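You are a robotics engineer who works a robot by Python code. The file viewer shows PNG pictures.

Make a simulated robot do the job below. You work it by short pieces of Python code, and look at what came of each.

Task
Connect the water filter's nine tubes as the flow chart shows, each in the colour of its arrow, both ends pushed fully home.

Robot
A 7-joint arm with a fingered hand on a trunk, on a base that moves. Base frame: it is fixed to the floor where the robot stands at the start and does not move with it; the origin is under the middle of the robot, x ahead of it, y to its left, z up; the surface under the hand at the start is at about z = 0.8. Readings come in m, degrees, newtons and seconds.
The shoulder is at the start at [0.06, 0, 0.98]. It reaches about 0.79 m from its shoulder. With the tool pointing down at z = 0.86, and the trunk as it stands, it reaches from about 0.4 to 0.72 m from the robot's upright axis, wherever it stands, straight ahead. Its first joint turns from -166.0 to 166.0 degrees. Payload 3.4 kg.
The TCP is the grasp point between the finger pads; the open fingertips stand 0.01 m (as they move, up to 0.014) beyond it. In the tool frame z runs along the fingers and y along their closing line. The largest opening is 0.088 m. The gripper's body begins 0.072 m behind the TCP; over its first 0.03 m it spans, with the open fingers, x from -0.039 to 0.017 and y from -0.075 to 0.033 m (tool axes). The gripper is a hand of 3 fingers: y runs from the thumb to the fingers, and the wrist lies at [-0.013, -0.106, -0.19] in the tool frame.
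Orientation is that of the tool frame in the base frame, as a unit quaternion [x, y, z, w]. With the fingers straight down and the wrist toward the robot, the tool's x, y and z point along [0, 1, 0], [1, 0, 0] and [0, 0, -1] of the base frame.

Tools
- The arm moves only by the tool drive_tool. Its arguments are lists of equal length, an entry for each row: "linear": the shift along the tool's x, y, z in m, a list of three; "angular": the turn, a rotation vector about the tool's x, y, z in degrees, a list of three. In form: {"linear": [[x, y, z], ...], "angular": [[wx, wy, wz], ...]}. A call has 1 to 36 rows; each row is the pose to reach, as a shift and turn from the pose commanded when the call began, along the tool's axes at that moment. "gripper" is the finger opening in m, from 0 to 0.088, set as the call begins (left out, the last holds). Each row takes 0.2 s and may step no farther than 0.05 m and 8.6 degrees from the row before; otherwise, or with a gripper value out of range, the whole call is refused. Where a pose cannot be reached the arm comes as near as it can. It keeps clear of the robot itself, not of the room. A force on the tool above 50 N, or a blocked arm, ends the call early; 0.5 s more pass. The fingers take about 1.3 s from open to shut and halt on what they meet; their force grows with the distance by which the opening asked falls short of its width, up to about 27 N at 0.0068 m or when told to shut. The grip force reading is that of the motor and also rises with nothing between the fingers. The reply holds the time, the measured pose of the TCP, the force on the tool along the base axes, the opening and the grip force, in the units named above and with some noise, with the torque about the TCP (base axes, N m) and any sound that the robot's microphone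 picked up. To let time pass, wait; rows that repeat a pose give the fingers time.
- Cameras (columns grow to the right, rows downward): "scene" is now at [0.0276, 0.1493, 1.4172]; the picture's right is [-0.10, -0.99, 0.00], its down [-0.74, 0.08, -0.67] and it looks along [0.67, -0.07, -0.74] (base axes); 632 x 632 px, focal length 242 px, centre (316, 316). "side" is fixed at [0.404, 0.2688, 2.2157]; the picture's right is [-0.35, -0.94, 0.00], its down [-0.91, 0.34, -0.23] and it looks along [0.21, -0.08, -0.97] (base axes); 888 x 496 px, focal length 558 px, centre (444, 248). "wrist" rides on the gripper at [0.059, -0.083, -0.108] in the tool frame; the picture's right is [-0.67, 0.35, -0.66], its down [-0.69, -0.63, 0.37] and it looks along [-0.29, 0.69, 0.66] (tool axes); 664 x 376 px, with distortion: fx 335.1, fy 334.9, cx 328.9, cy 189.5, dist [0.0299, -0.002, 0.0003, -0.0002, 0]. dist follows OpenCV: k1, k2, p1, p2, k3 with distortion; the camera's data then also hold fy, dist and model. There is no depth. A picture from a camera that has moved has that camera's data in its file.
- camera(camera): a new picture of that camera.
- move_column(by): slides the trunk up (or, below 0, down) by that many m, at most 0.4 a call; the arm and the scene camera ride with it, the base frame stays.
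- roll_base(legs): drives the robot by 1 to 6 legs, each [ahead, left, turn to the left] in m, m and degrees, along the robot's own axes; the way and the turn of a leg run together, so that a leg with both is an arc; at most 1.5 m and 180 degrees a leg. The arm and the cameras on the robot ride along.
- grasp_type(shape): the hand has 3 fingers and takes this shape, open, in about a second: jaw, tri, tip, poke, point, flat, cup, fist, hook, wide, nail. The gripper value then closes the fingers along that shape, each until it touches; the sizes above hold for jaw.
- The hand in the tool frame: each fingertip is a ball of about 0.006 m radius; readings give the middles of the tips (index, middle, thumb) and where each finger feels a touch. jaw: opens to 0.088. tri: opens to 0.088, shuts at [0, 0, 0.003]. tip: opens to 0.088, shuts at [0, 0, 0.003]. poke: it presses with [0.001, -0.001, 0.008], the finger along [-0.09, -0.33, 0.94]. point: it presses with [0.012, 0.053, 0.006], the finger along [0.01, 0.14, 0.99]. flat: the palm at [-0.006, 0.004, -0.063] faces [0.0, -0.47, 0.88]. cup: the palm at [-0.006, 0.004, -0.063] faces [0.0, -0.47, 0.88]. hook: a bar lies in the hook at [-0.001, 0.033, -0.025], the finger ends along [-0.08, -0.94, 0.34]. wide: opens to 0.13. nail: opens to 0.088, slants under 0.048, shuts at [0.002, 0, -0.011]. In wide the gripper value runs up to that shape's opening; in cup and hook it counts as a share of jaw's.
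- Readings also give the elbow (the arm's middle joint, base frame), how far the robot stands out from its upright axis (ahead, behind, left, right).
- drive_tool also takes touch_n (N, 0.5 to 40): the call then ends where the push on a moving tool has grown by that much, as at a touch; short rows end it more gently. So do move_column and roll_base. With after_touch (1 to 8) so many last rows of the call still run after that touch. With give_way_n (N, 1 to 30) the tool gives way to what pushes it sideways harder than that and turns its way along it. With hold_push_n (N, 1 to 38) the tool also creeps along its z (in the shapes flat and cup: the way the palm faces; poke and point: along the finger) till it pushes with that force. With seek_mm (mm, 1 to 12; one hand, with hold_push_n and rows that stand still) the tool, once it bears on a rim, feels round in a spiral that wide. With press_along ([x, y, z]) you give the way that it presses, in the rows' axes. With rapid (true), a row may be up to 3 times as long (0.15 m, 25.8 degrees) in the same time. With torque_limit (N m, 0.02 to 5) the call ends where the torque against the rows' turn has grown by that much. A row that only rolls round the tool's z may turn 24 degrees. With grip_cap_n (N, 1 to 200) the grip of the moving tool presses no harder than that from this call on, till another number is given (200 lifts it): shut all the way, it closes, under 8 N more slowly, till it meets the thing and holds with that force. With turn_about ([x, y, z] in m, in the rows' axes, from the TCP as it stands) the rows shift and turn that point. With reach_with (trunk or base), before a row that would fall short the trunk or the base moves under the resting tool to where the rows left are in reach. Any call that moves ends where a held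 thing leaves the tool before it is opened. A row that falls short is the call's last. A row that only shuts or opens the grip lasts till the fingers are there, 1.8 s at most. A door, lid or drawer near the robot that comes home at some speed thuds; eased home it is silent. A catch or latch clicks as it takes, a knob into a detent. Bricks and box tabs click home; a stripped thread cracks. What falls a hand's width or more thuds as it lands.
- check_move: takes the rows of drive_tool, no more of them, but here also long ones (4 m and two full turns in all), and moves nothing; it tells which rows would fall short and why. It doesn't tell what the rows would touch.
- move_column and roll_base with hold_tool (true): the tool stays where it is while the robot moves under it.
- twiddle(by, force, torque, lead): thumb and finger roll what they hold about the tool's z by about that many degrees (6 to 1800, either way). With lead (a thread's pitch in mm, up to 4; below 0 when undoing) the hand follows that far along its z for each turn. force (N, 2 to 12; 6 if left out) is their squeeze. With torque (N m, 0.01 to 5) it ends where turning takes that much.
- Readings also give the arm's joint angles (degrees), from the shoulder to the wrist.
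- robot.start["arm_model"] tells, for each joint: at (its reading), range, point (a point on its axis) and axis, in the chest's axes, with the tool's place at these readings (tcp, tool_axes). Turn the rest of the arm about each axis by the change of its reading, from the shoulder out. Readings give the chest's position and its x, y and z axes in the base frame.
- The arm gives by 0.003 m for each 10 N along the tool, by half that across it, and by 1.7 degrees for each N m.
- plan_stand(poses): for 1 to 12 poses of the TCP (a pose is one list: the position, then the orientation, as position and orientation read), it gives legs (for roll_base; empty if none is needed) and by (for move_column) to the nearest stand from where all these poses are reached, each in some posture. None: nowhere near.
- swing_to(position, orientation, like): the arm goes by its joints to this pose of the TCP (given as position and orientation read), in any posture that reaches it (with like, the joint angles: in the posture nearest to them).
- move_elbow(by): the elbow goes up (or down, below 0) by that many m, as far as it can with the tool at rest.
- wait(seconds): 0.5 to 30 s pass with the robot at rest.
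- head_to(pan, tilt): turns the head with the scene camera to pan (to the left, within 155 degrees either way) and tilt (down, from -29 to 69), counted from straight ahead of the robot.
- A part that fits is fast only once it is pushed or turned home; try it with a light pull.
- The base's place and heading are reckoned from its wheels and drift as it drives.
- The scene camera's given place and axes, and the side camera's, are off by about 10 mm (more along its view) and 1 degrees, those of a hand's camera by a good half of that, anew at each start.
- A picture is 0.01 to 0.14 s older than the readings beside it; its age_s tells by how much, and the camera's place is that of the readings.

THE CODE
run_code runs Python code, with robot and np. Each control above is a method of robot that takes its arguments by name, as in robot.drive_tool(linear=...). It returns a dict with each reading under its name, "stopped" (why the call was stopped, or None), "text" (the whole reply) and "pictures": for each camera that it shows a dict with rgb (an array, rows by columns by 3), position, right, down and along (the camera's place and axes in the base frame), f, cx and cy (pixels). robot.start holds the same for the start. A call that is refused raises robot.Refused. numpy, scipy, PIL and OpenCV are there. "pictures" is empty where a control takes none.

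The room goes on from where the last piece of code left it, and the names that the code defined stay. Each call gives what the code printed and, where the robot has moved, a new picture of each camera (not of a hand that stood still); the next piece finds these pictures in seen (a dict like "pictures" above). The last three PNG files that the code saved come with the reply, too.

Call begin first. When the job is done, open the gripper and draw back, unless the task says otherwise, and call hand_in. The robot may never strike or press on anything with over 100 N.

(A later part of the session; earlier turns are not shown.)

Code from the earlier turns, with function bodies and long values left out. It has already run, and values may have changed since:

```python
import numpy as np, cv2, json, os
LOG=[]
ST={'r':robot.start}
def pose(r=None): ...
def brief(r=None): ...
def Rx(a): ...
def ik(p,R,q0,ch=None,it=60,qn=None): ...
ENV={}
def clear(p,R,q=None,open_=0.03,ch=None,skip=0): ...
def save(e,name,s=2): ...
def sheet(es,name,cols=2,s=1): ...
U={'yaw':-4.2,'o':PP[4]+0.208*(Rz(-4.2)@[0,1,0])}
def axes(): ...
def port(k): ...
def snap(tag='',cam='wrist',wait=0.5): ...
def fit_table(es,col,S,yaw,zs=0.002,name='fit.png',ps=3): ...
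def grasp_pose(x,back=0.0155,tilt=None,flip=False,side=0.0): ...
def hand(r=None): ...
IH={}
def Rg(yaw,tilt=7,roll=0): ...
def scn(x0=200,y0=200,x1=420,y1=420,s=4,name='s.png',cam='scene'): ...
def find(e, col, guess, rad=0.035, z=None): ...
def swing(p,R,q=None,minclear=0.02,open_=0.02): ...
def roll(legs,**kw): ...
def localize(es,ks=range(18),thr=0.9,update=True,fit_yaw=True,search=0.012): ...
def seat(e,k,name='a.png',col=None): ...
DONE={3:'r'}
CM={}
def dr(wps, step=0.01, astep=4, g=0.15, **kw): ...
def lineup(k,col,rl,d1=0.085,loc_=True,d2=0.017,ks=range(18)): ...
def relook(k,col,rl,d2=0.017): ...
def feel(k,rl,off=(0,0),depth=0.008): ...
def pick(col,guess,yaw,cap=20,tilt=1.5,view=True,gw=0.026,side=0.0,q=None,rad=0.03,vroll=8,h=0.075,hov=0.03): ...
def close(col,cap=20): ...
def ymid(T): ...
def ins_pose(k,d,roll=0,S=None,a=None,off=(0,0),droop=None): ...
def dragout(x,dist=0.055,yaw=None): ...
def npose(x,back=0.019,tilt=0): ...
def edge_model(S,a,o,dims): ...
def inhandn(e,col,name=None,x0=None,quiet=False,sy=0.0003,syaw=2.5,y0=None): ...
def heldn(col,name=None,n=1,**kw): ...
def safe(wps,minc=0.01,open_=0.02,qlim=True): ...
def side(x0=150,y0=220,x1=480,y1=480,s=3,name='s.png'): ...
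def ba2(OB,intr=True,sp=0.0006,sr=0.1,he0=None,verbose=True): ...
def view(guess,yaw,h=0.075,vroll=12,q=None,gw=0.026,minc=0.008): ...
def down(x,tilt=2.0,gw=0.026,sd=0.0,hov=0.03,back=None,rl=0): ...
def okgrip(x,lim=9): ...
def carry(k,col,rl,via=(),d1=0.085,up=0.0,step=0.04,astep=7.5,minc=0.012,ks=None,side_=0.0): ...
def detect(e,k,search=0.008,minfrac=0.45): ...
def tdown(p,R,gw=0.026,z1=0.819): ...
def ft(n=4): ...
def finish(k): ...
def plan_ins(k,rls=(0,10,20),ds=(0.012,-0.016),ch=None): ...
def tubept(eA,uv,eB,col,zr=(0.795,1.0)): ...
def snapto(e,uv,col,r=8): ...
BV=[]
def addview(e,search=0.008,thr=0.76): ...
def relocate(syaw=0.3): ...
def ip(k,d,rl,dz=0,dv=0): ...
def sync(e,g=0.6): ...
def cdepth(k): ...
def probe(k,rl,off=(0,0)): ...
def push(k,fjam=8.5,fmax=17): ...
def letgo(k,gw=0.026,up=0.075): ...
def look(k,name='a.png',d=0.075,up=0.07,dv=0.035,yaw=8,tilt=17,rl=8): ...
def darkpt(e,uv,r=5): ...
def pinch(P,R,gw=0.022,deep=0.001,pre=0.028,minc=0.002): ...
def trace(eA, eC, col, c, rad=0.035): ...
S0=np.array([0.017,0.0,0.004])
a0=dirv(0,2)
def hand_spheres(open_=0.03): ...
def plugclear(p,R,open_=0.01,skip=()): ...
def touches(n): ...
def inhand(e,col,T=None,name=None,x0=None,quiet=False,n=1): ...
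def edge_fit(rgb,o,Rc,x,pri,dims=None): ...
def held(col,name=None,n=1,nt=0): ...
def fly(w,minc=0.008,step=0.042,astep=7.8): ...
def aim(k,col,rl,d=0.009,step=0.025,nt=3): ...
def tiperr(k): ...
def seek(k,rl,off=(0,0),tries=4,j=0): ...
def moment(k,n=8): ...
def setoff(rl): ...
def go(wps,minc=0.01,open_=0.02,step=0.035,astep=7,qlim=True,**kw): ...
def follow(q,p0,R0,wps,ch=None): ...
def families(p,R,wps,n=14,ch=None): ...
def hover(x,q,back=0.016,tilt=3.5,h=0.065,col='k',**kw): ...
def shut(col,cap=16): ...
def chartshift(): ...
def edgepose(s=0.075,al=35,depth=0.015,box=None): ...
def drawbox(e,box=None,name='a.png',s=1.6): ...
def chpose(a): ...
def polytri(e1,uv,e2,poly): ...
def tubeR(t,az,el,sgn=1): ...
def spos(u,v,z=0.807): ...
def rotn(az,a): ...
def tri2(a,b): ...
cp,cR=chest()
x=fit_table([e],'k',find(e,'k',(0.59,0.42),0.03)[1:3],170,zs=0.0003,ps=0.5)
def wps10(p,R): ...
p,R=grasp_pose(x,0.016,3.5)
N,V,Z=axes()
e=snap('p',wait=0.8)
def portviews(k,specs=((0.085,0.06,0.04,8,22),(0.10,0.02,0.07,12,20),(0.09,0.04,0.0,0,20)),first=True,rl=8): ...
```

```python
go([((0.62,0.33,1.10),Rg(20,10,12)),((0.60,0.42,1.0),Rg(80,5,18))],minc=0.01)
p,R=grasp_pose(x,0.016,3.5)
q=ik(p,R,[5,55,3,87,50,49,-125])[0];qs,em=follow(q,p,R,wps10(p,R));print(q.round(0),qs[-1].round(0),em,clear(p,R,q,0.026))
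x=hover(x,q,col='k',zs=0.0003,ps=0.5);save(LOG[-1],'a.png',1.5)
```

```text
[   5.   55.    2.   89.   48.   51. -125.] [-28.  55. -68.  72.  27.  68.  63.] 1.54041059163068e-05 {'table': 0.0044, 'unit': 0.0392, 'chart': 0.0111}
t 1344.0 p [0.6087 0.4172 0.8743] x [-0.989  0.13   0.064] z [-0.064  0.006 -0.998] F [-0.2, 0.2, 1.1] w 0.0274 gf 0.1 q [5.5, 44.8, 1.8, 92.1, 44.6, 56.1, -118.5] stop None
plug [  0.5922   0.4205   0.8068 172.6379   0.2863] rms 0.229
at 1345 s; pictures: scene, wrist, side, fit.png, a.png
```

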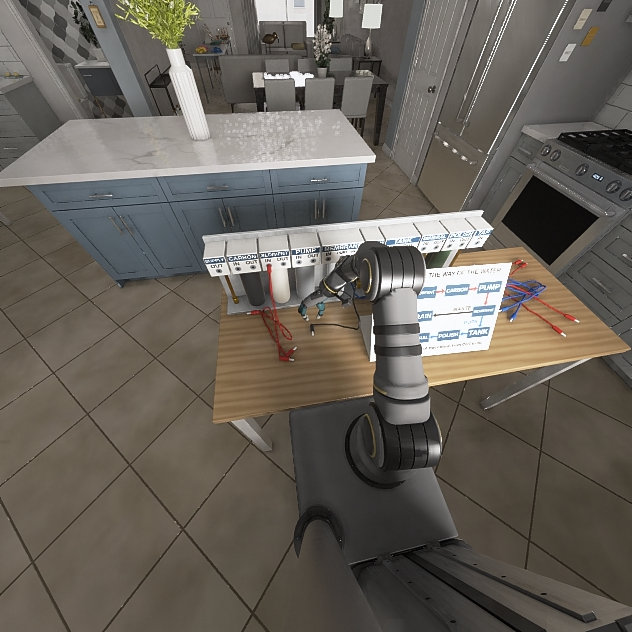

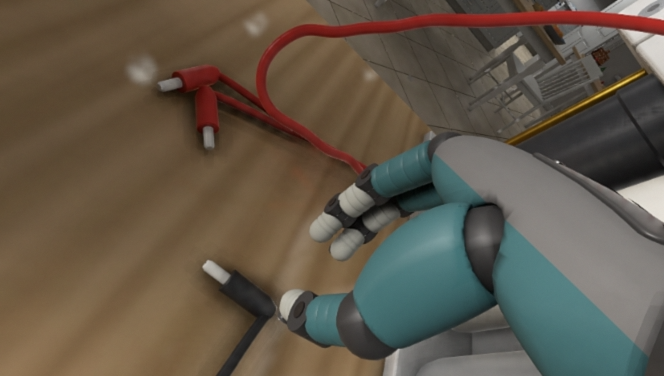

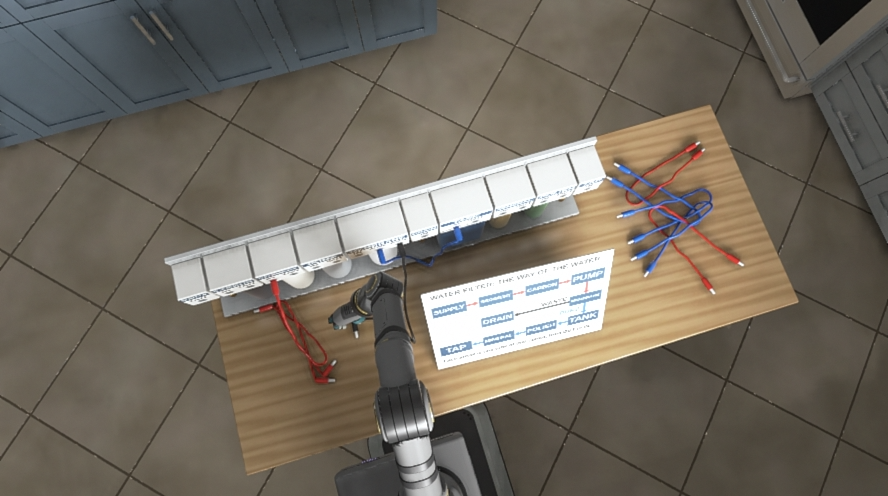

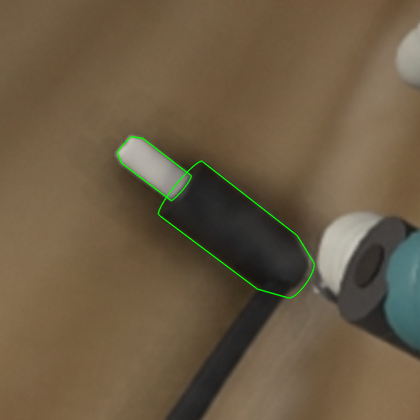

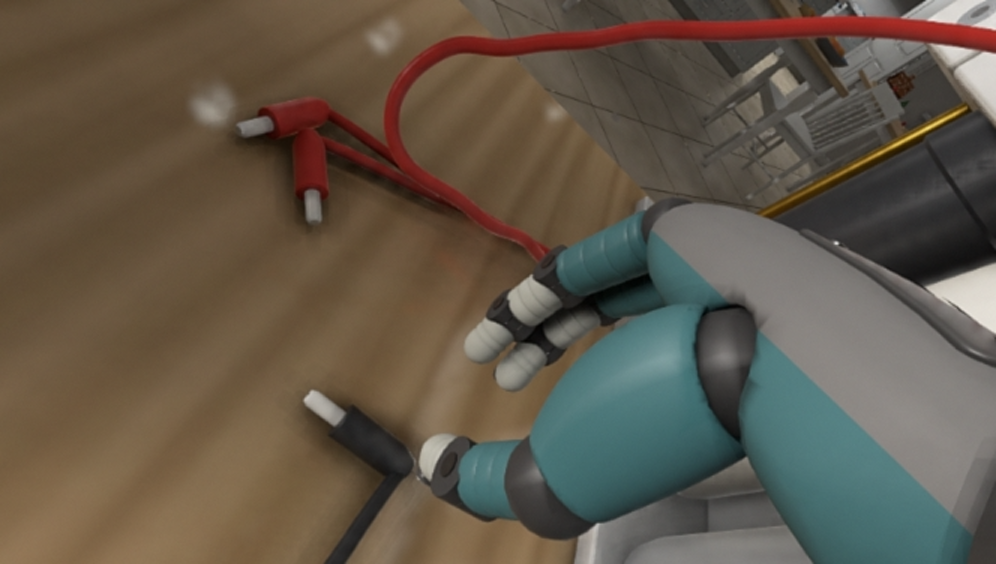

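```python
ok=down(x,tilt=3.5,back=0.0155,gw=0.024);e=snap(wait=0.5);save(e,'a.png',1.5)
if ok: xi=shut('k');print(okgrip(xi));hand()
```

```text
down at 0.8106 q [5.9, 54.6, 2.5, 89.3, 47.5, 50.5, -124.6]
  ih tip [28.6 -1.3  5.3] yaw 0.1 pitch 4.2 z0 3.2 Sx 13.6 ty -0.4 y0 -1.3 zt 2.7 res 0.23 w 0.83
True
w 0.0095 gf 16.2 tips [[0.0054, 0.0094, 0.0027], [-0.01, 0.0088, 0.0032], [0.0014, -0.013, 0.0016]] touch [[0.0048, 0.0056, 0.0031], [-0.0092, 0.0051, 0.0032], [0.0012, -0.0086, 0.0024]] stop None snd []
at 1353 s; pictures: scene, wrist, side, a.png, ih.png
```

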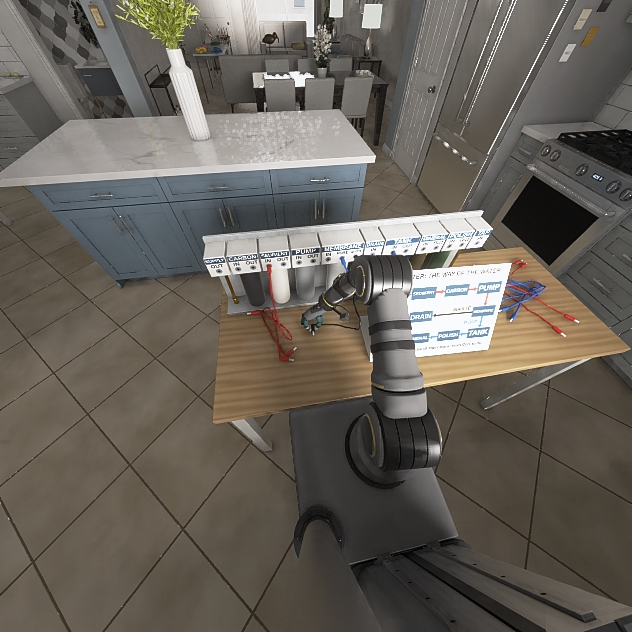

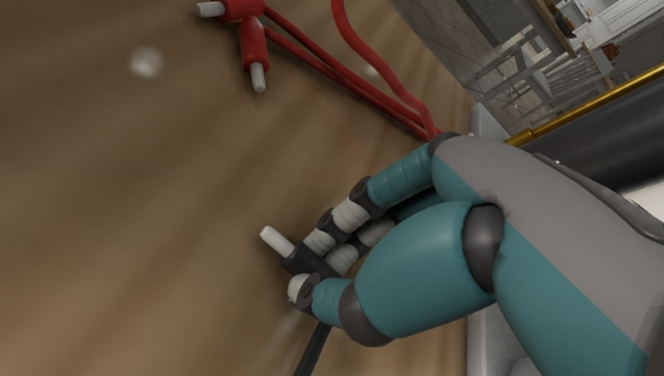

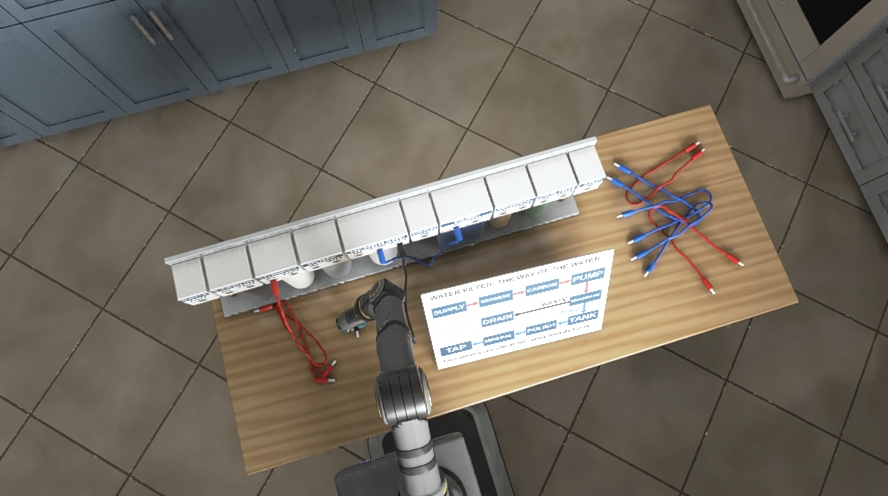

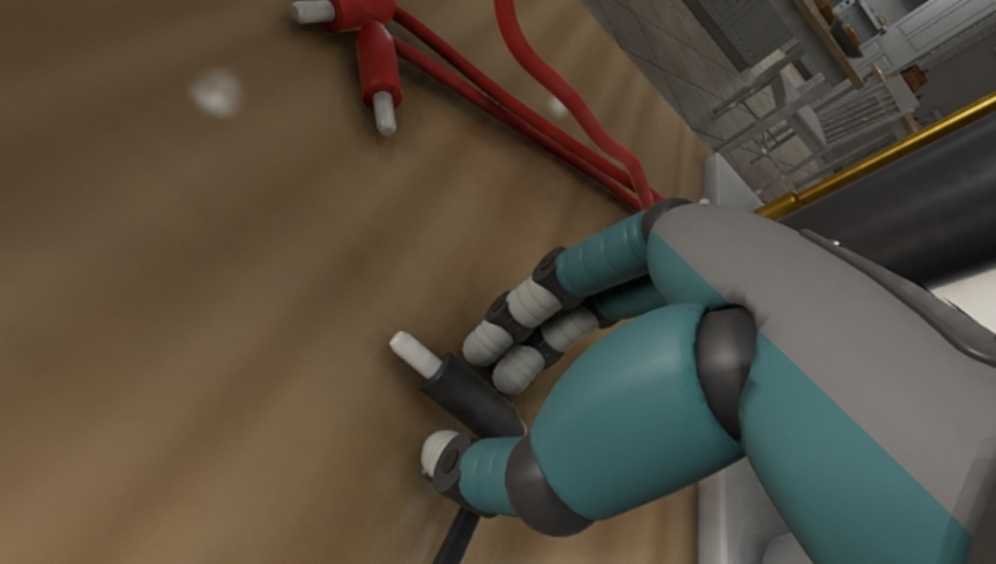

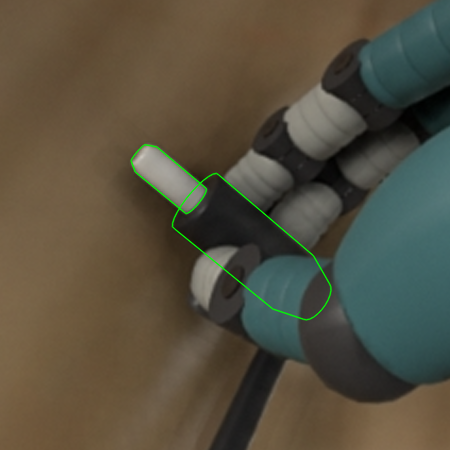

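```python
setoff(10);p,R=pose();W=wps10(p,R)
W[2]=((0.645,0.345,1.05),Rg(15,4,12))
fly(W[:3],minc=0.006);xi,e=held('k','ih.png',1,0);brief();es=scn(270,230,400,350,7,'a.png');side(300,200,500,380,4)
```

```text
({'table': 0.0249, 'unit': 0.0395, 'chart': 0.0215}, 0.0, array([-59.,  43., -74.,  91.,  22.,  62.,  61.]), 33.8)
  ih tip [29.2 -3.8  1.6] yaw -3.9 pitch -1.8 z0 2.5 Sx 14.3 ty -4.0 y0 -1.8 zt 2.7 res 0.47 w 0.95
t 1359.8 p [0.6459 0.3423 1.0504] x [0.966 0.248 0.07 ] z [ 0.013  0.222 -0.975] F [-0.2, -0.3, -0.4] w 0.0089 gf 16.1 q [-57.6, 42.0, -72.7, 90.3, 21.0, 61.4, 60.8] stop None
at 1360 s; pictures: scene, wrist, side, ih.png, a.png, s.png
```

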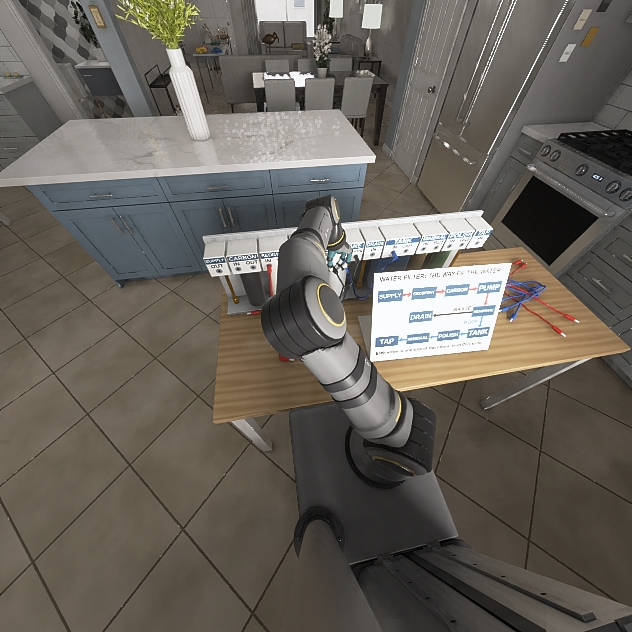

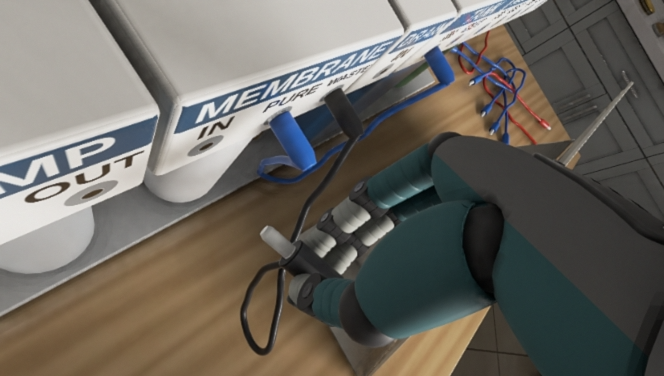

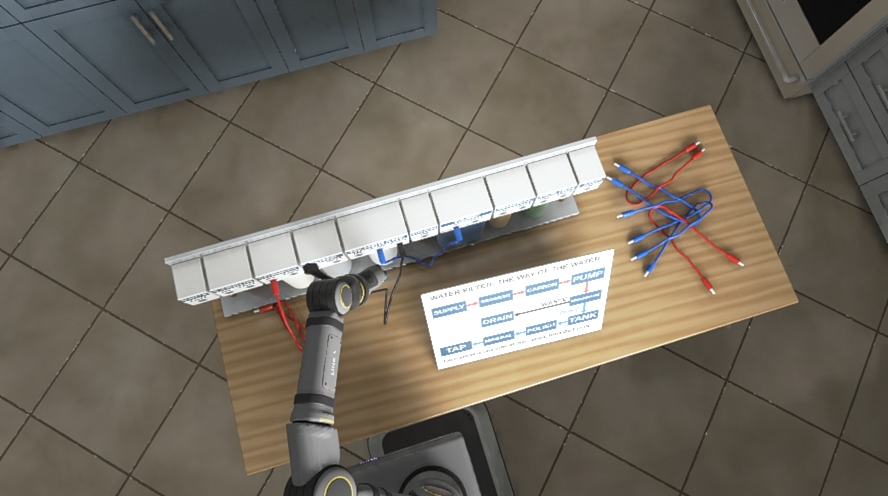

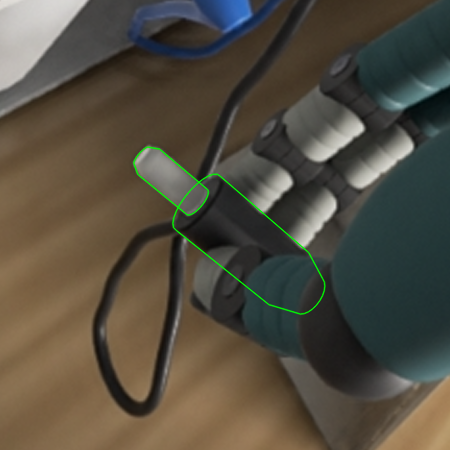

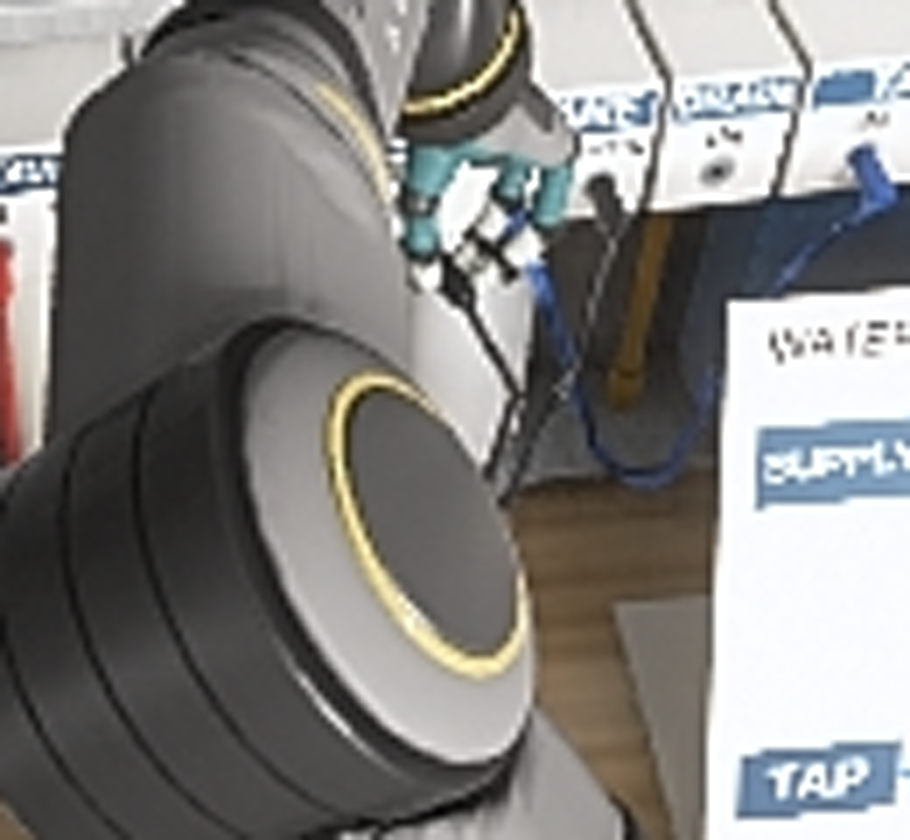

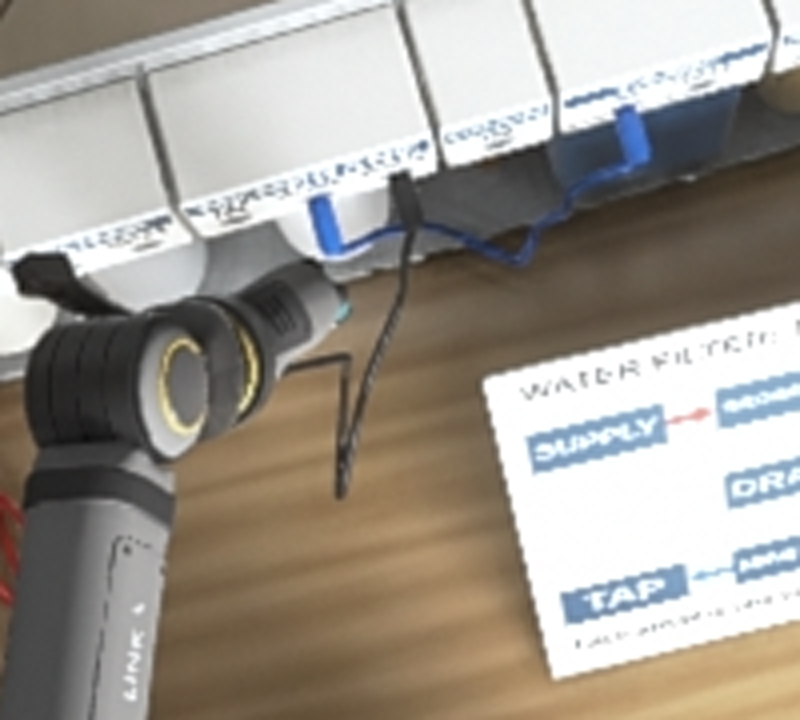

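```python
W=[ip(9,0.022,12,0.036,0.02),ip(10,0.014,10,0.032),ip(10,0.008,10,0.0)]
print([plugclear(*w) for w in W])
fly(W,minc=0.005);xi,e=held('k','ih.png',1,1);CM['c']=e['tp'];brief();side(300,200,500,380,4)
```

```text
[{9: 0.0236}, {}, {}]
({'table': 0.2186, 'unit': 0.0221, 'chart': 0.0526}, 0.0, array([-23.,  59., -66.,  62.,  26.,  77.,  66.]), 32.2)
  ih tip [29.  -2.3  3.2] yaw -1.5 pitch 1.0 z0 2.7 Sx 14.0 ty -2.5 y0 -1.5 zt 2.3 res 0.28 w 0.63
t 1364.4 p [0.6715 0.1874 1.0231] x [ 0.992 -0.121 -0.035] z [-0.013  0.182 -0.983] F [-0.2, 0.6, -0.2] w 0.009 gf 15.8 q [-23.3, 59.4, -67.3, 63.1, 27.6, 76.0, 65.2] stop None
at 1365 s; pictures: scene, wrist, side, ih.png, s.png
```

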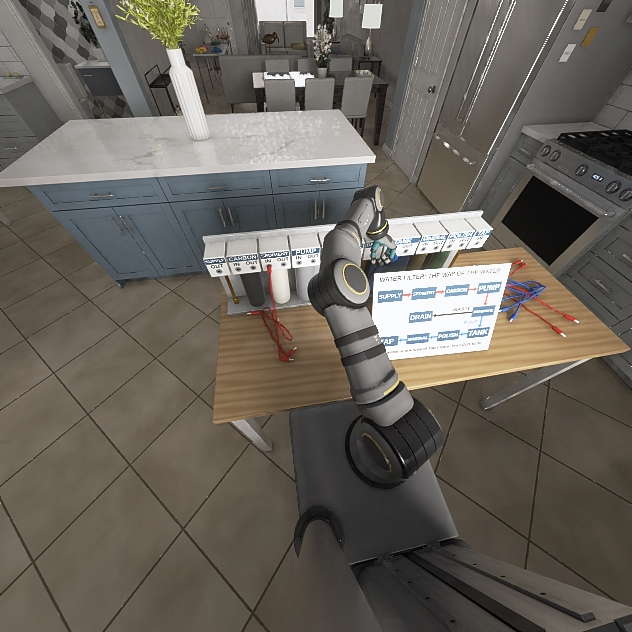

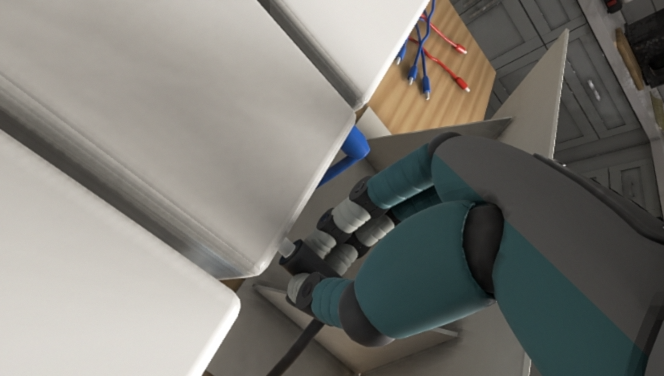

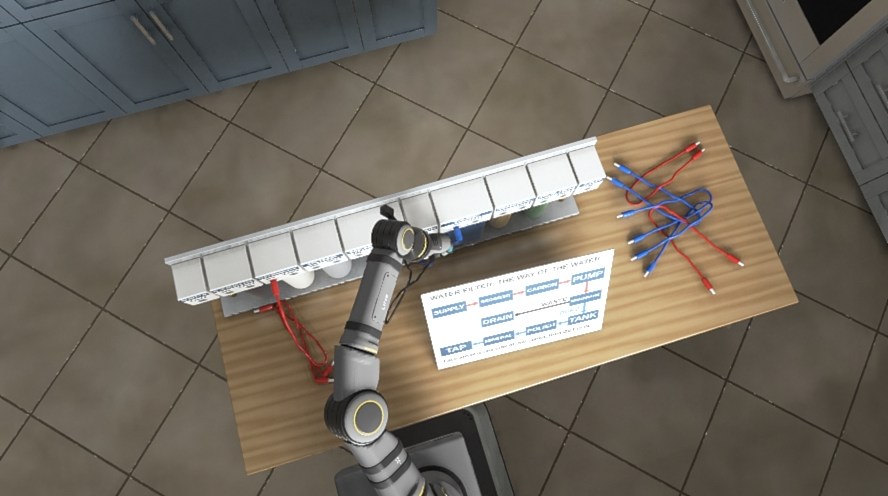

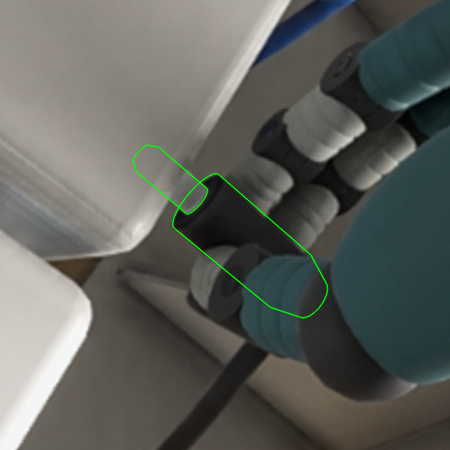

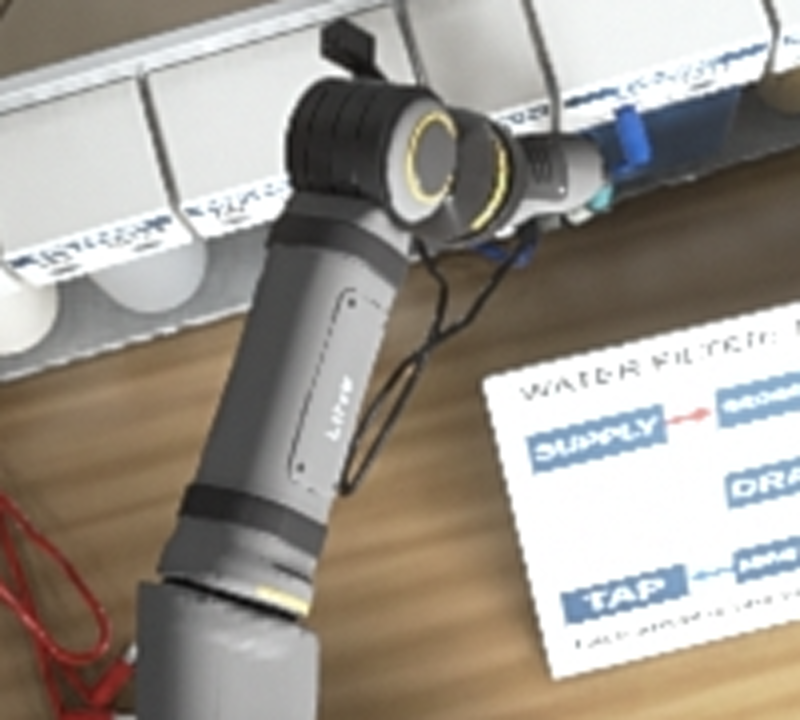

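```python
xi=aim(10,'k',10,d=0.018)
if xi is not None and IH['w']>0.7:
    ok,off=seek(10,10);print(ok,off)
```

```text
ih tip [28.9 -2.   3.4] yaw -0.1 pitch 1.4 z0 2.7 Sx 13.9 ty 0.8 y0 -2.0 zt 2.6 res 0.23 w 0.96
  sync [ 1.2  1.5 -0.9]
  clear at home {'table': 0.219, 'unit': 0.001, 'chart': 0.0857} every row is in reach
felt tip [ 1.  -0.7  2.5] F [-0.9 -0.3 -0.1] gf 15.8 heard None tx [3.5, -8.7, -0.2] 
 on tip [ 0.7 -0.3  2.8] F [-4.2 -0.2 -0.2] gf 16.0 heard None tx [4.5, -8.9, -0.9] 
  depth 2.3 F -4.2
  try 0 off [0. 0.] err [-0.6  0.6] depth 0.6 / 1.8
felt tip [ 1.3 -0.6  3.8] F [-1.9  0.4 -0.4] gf 16.0 heard None tx [3.1, -9.3, 0.2] 
 on tip [ 1.5 -1.1  3.5] F [-2.3  0.6 -0.3] gf 16.2 heard None tx [3.6, -8.7, -1.0] 
  depth 2.5 F -2.3
  try 1 off [0.3 1.5] err [-0.3  1.8] depth 1.6 / 1.6
felt tip [ 5.6 -1.6  1.5] F [-1.5 -0.6 -0.9] gf 16.0 heard None tx [5.4, -9.6, -0.5] 
  depth 5.6 F -1.5
  try 2 off [-1.4 -0.3] err [-1.4 -0.5] depth 5.0 / 5.4
True [-0.0014 -0.0003]
at 1386 s; pictures: scene, wrist, side, ih.png
```

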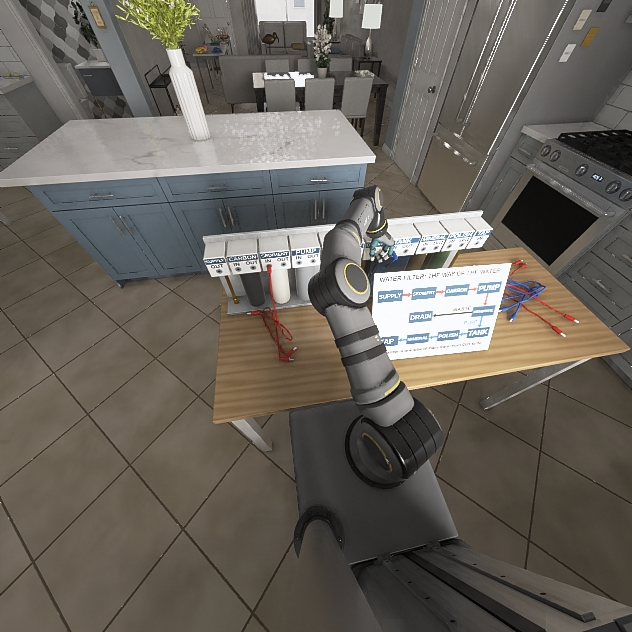

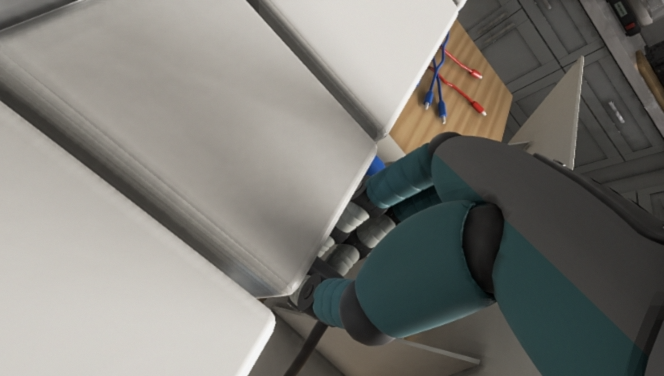

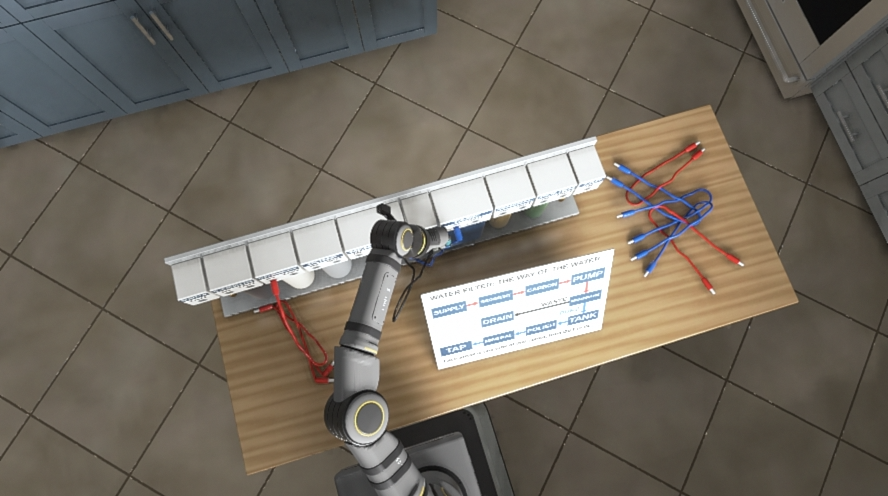

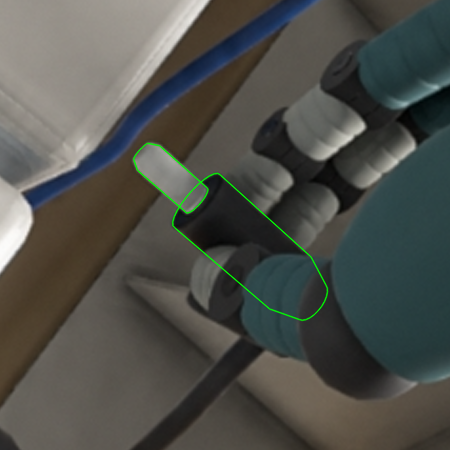

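```python
res_=push(10);print(res_)
if res_=='snap': print(finish(10))
```

```text
tip [ 5.5 -1.7  1.7] F [-4.3  0.2 -0.5] gf 16.2 heard None tx [6.0, -10.1, -0.2] 
 tip [ 6.9 -0.8  1.6] F [-3.7 -0.7 -0.6] gf 16.2 heard None tx [6.9, -10.2, 0.6] 
 tip [ 9.6 -1.6  0.9] F [-4.   0.3 -0.2] gf 15.6 heard None tx [6.5, -10.7, 1.4] 
 tip [ 9.1 -0.2  1.1] F [-5.4  0.9  0. ] gf 15.8 heard None tx [6.5, -9.7, 1.3] 
 tip [ 9.5 -0.2  0.8] F [-6.9  0.7  0.2] gf 15.6 heard None tx [6.5, -10.4, -0.2] 
 tip [12.2 -1.8  2.1] F [-10.    1.2  -0.7] gf 15.7 heard None tx [5.9, -10.0, -0.1] 
 tip [13.1 -0.6  1. ] F [-9.5  0.6 -0.2] gf 15.7 heard None tx [2.8, -10.7, 1.0] 
 tip [12.8 -1.3  2.3] F [-12.3   2.   -1.1] gf 16.4 heard None tx [4.8, -9.1, -0.3] 
 tip [14.5 -0.9  1.4] F [-14.1   1.7  -0.8] gf 16.2 heard None tx [4.1, -9.5, 0.0] 
 tip [16.3 -1.1  1.9] F [-11.8   0.9  -0.2] gf 15.5 heard snap tx [4.6, -7.9, 0.4] 
snap
more tip [16.8 -1.2  1.8] F [-14.3   0.8  -0.4] gf 15.5 heard None tx [5.7, -9.1, 1.2] 
pull tip [15.5  0.3  1.9] F [6.3 1.7 0.3] gf 16.3 heard None tx [3.9, -9.4, 2.1] 
True
at 1402 s; pictures: scene, wrist, side
```

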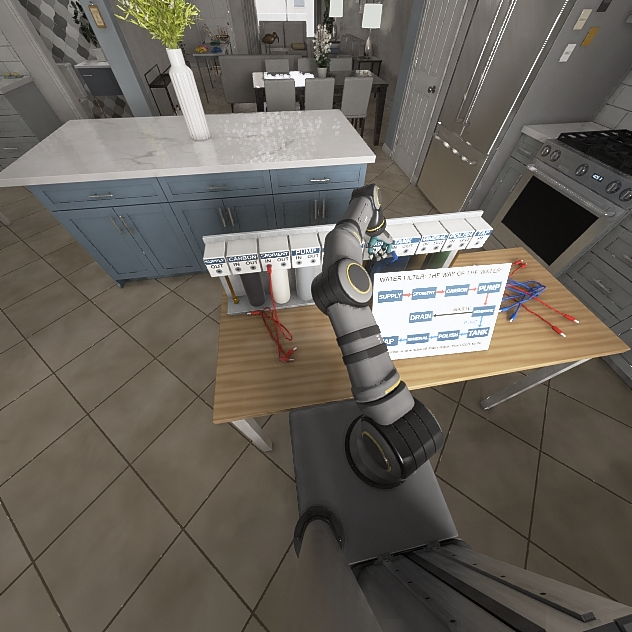

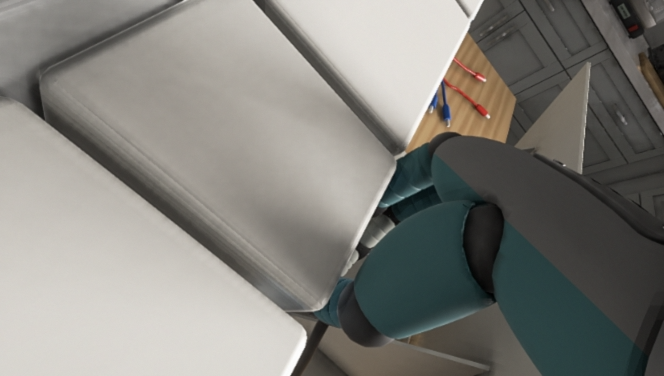

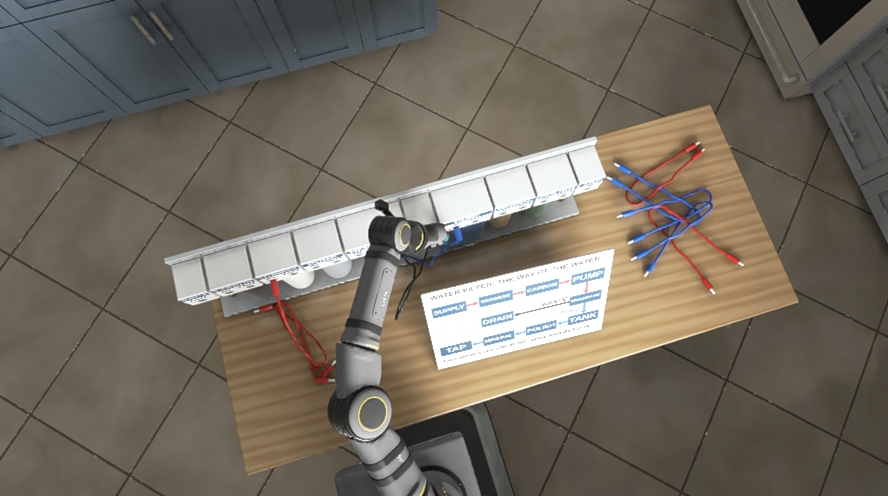

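```python
DONE[10]='k';letgo(10)
N,V,Z=axes();go((port(10)-N*0.075+Z*0.07+V*0.035,Rg(U['yaw']+8,17,8)),minc=0.006,qlim=False);e=snap('insp',wait=0.8);seat(e,10,'a.png');brief()
```

```text
t 1408.4 p [0.6382 0.2287 1.0926] x [0.957 0.037 0.287] z [ 0.278  0.159 -0.948] F [0.8, 0.5, 0.4] w 0.0257 gf 0.0 q [-54.9, 37.5, -82.6, 97.5, 21.8, 50.1, 62.3] stop None
at 1408 s; pictures: scene, wrist, side, a.png
```

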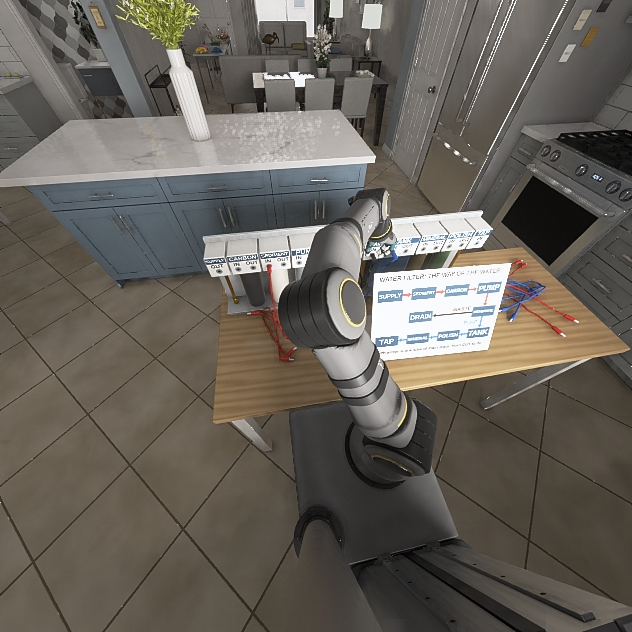

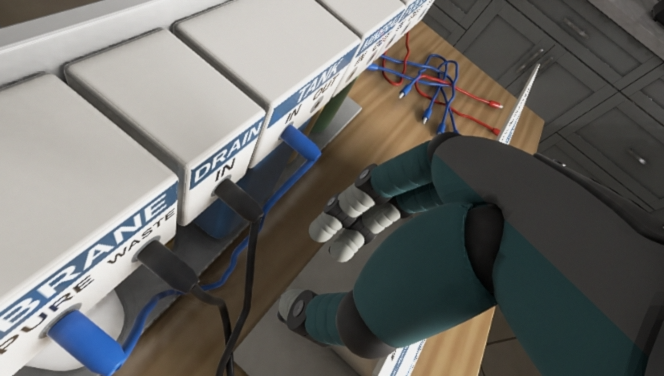

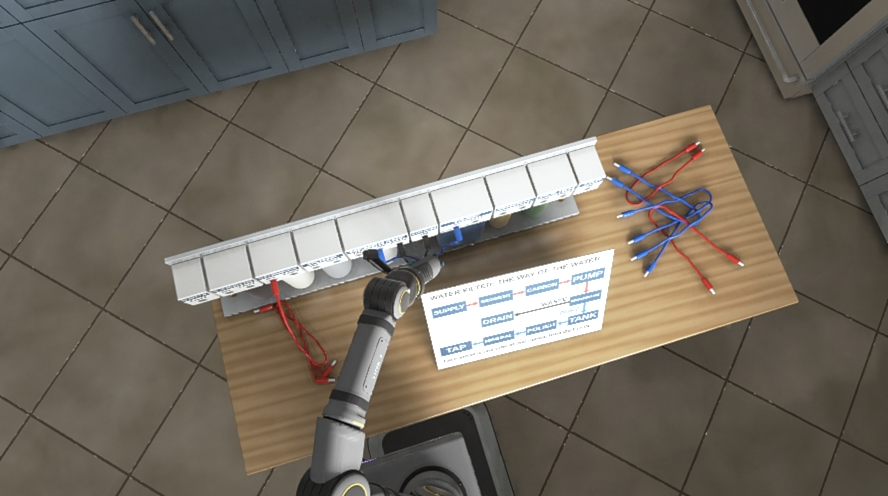

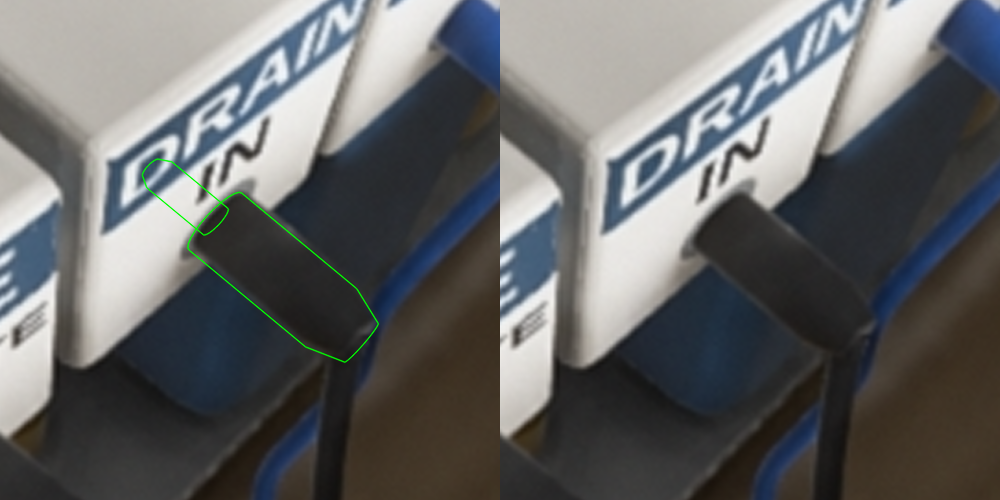

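```python
go(((0.60,0.34,1.13),Rg(20,15,12)),qlim=False)
ph=np.array([0.53,0.40,1.10]);Rh=Rg(60,5,20);swing(ph,Rh)
roll([[-0.025,0,0],[0,0.26,0]])
es=scn(230,230,400,380,6,'a.png');side(200,240,420,440,4)
```

```text
t 1412.8 p [0.5287 0.4001 1.0992] x [0.525 0.847 0.083] z [-0.251  0.247 -0.936] F [0.7, -0.7, -0.8] w 0.0257 gf 0.1 q [-1.5, -7.3, 6.0, 114.2, -6.6, 56.7, 40.0] stop None
roll stop: None None
chest [0.1032 0.6236 1.1087] hdg -2.25
at 1416 s; pictures: scene, wrist, side, a.png, s.png
```

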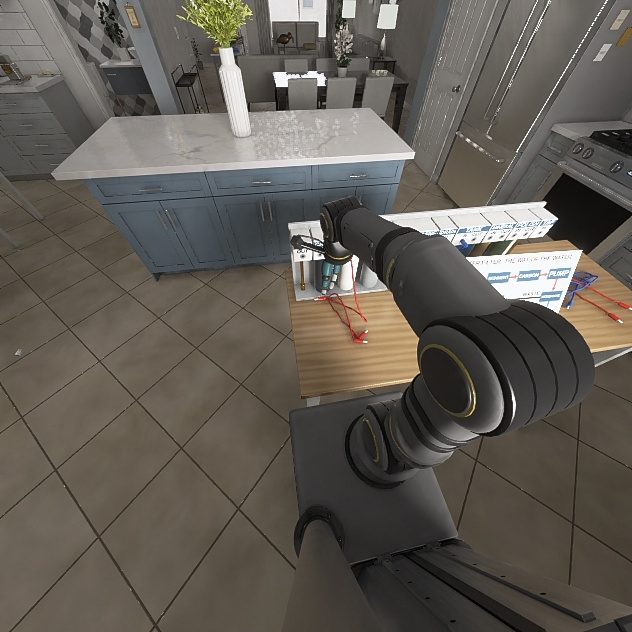

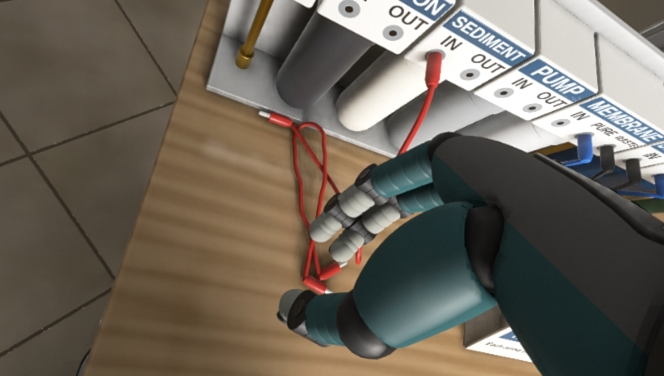

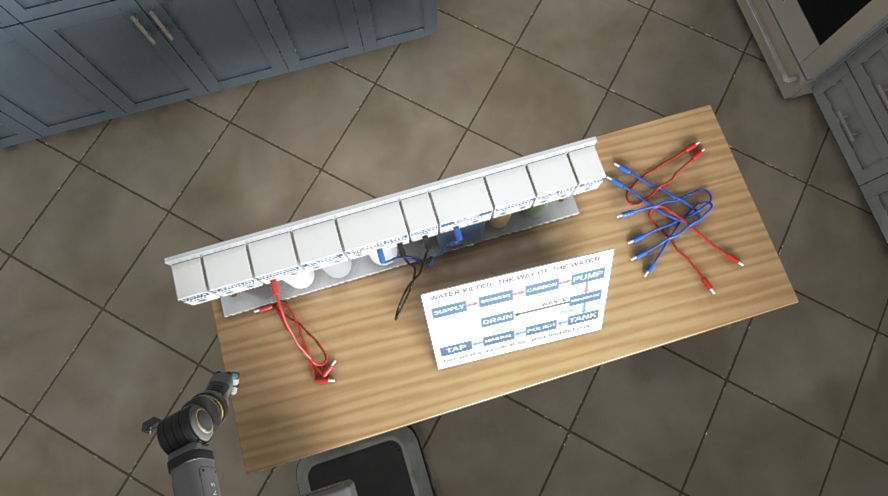

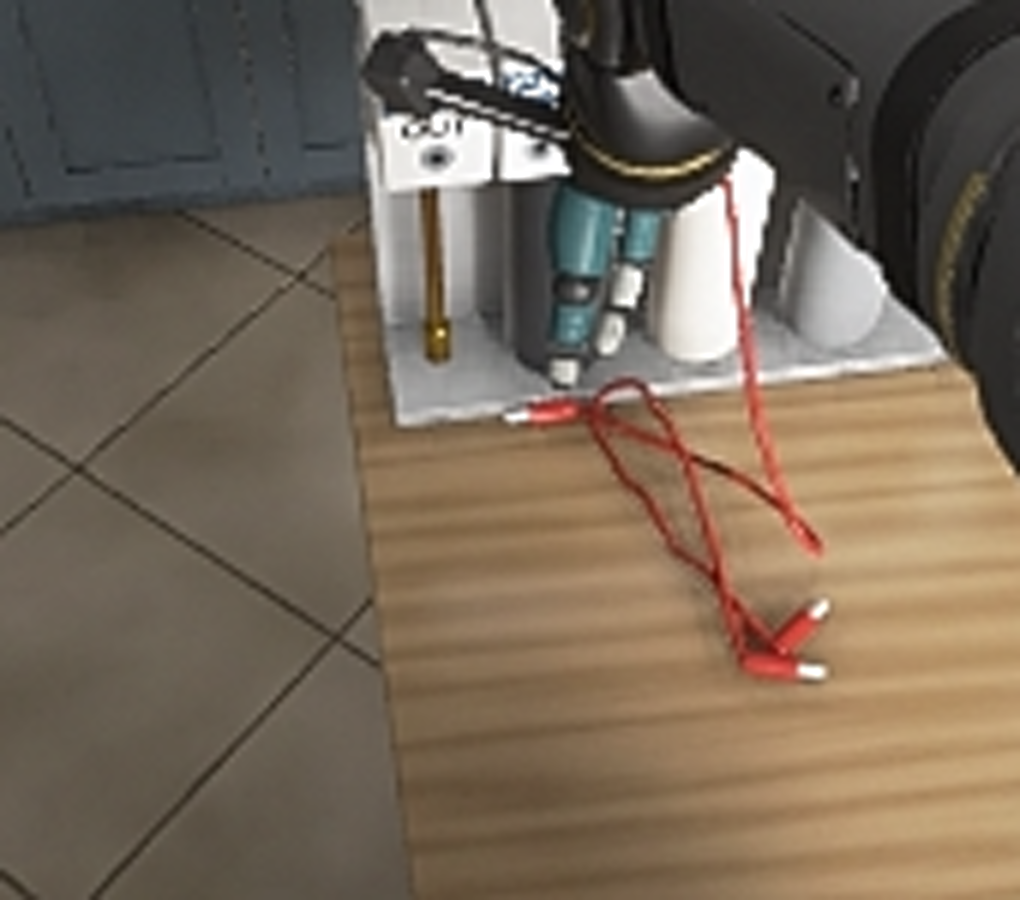

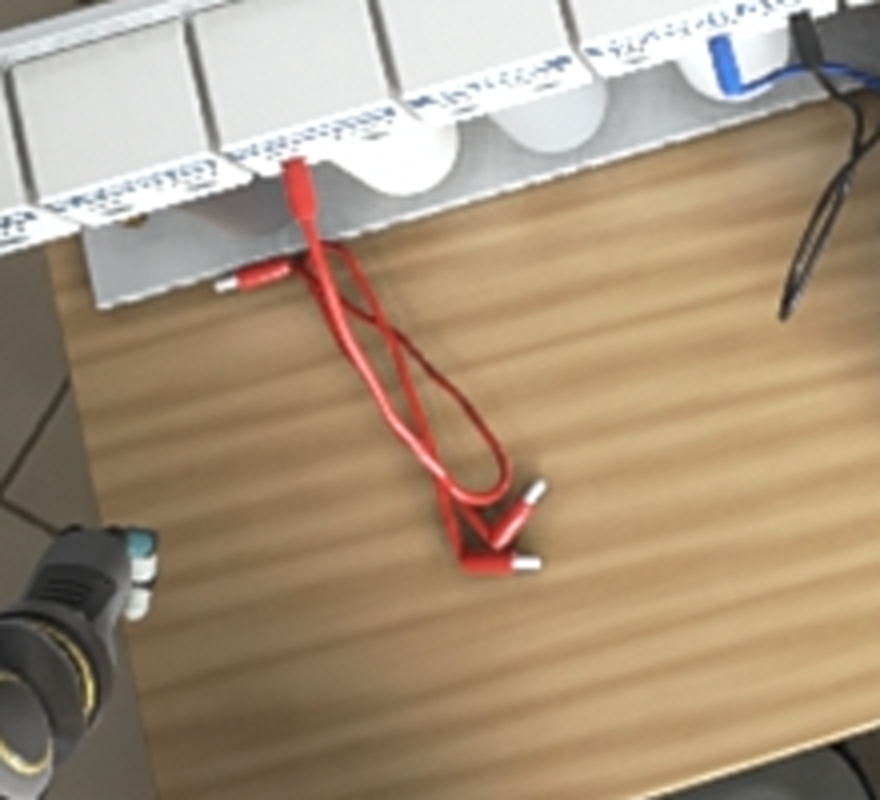

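```python
def shiftenv(sh,dyaw=0,about=None):
    for k in ('chart','table'):
        c,Rb,h=ENV[k];ENV[k]=(c+np.r_[sh[:2],0],Rb,h)
e=snap('p');o0=port(4).copy();print(localize([e],ks=[j for j in range(18) if j not in DONE],thr=0.78,search=0.014));shiftenv(port(4)-o0)
go(((0.60,0.63,0.93),Rg(50,5,12)));eA=snap()
go(((0.60,0.60,0.90),Rg(0,10,0)));eB=snap();sheet([eA,eB],'a.png',1,1.5);brief()
```

```text
ports seen [1, 2, 4, 5, 6, 7]
shift mm/deg [-1.08 -2.32 -0.08  0.09] sd [0.34 0.34 0.32 0.09] rms px 0.07
[-1.0753 -2.3153 -0.0766  0.093 ]
t 1421.4 p [0.5976 0.5969 0.8988] x [0.985 0.    0.173] z [ 0.173 -0.004 -0.985] F [0.1, -0.2, 0.1] w 0.0257 gf 0.0 q [-30.7, 36.1, -19.4, 106.7, -39.2, 45.9, 135.4] stop None
at 1421 s; pictures: scene, wrist, side, a.png
```

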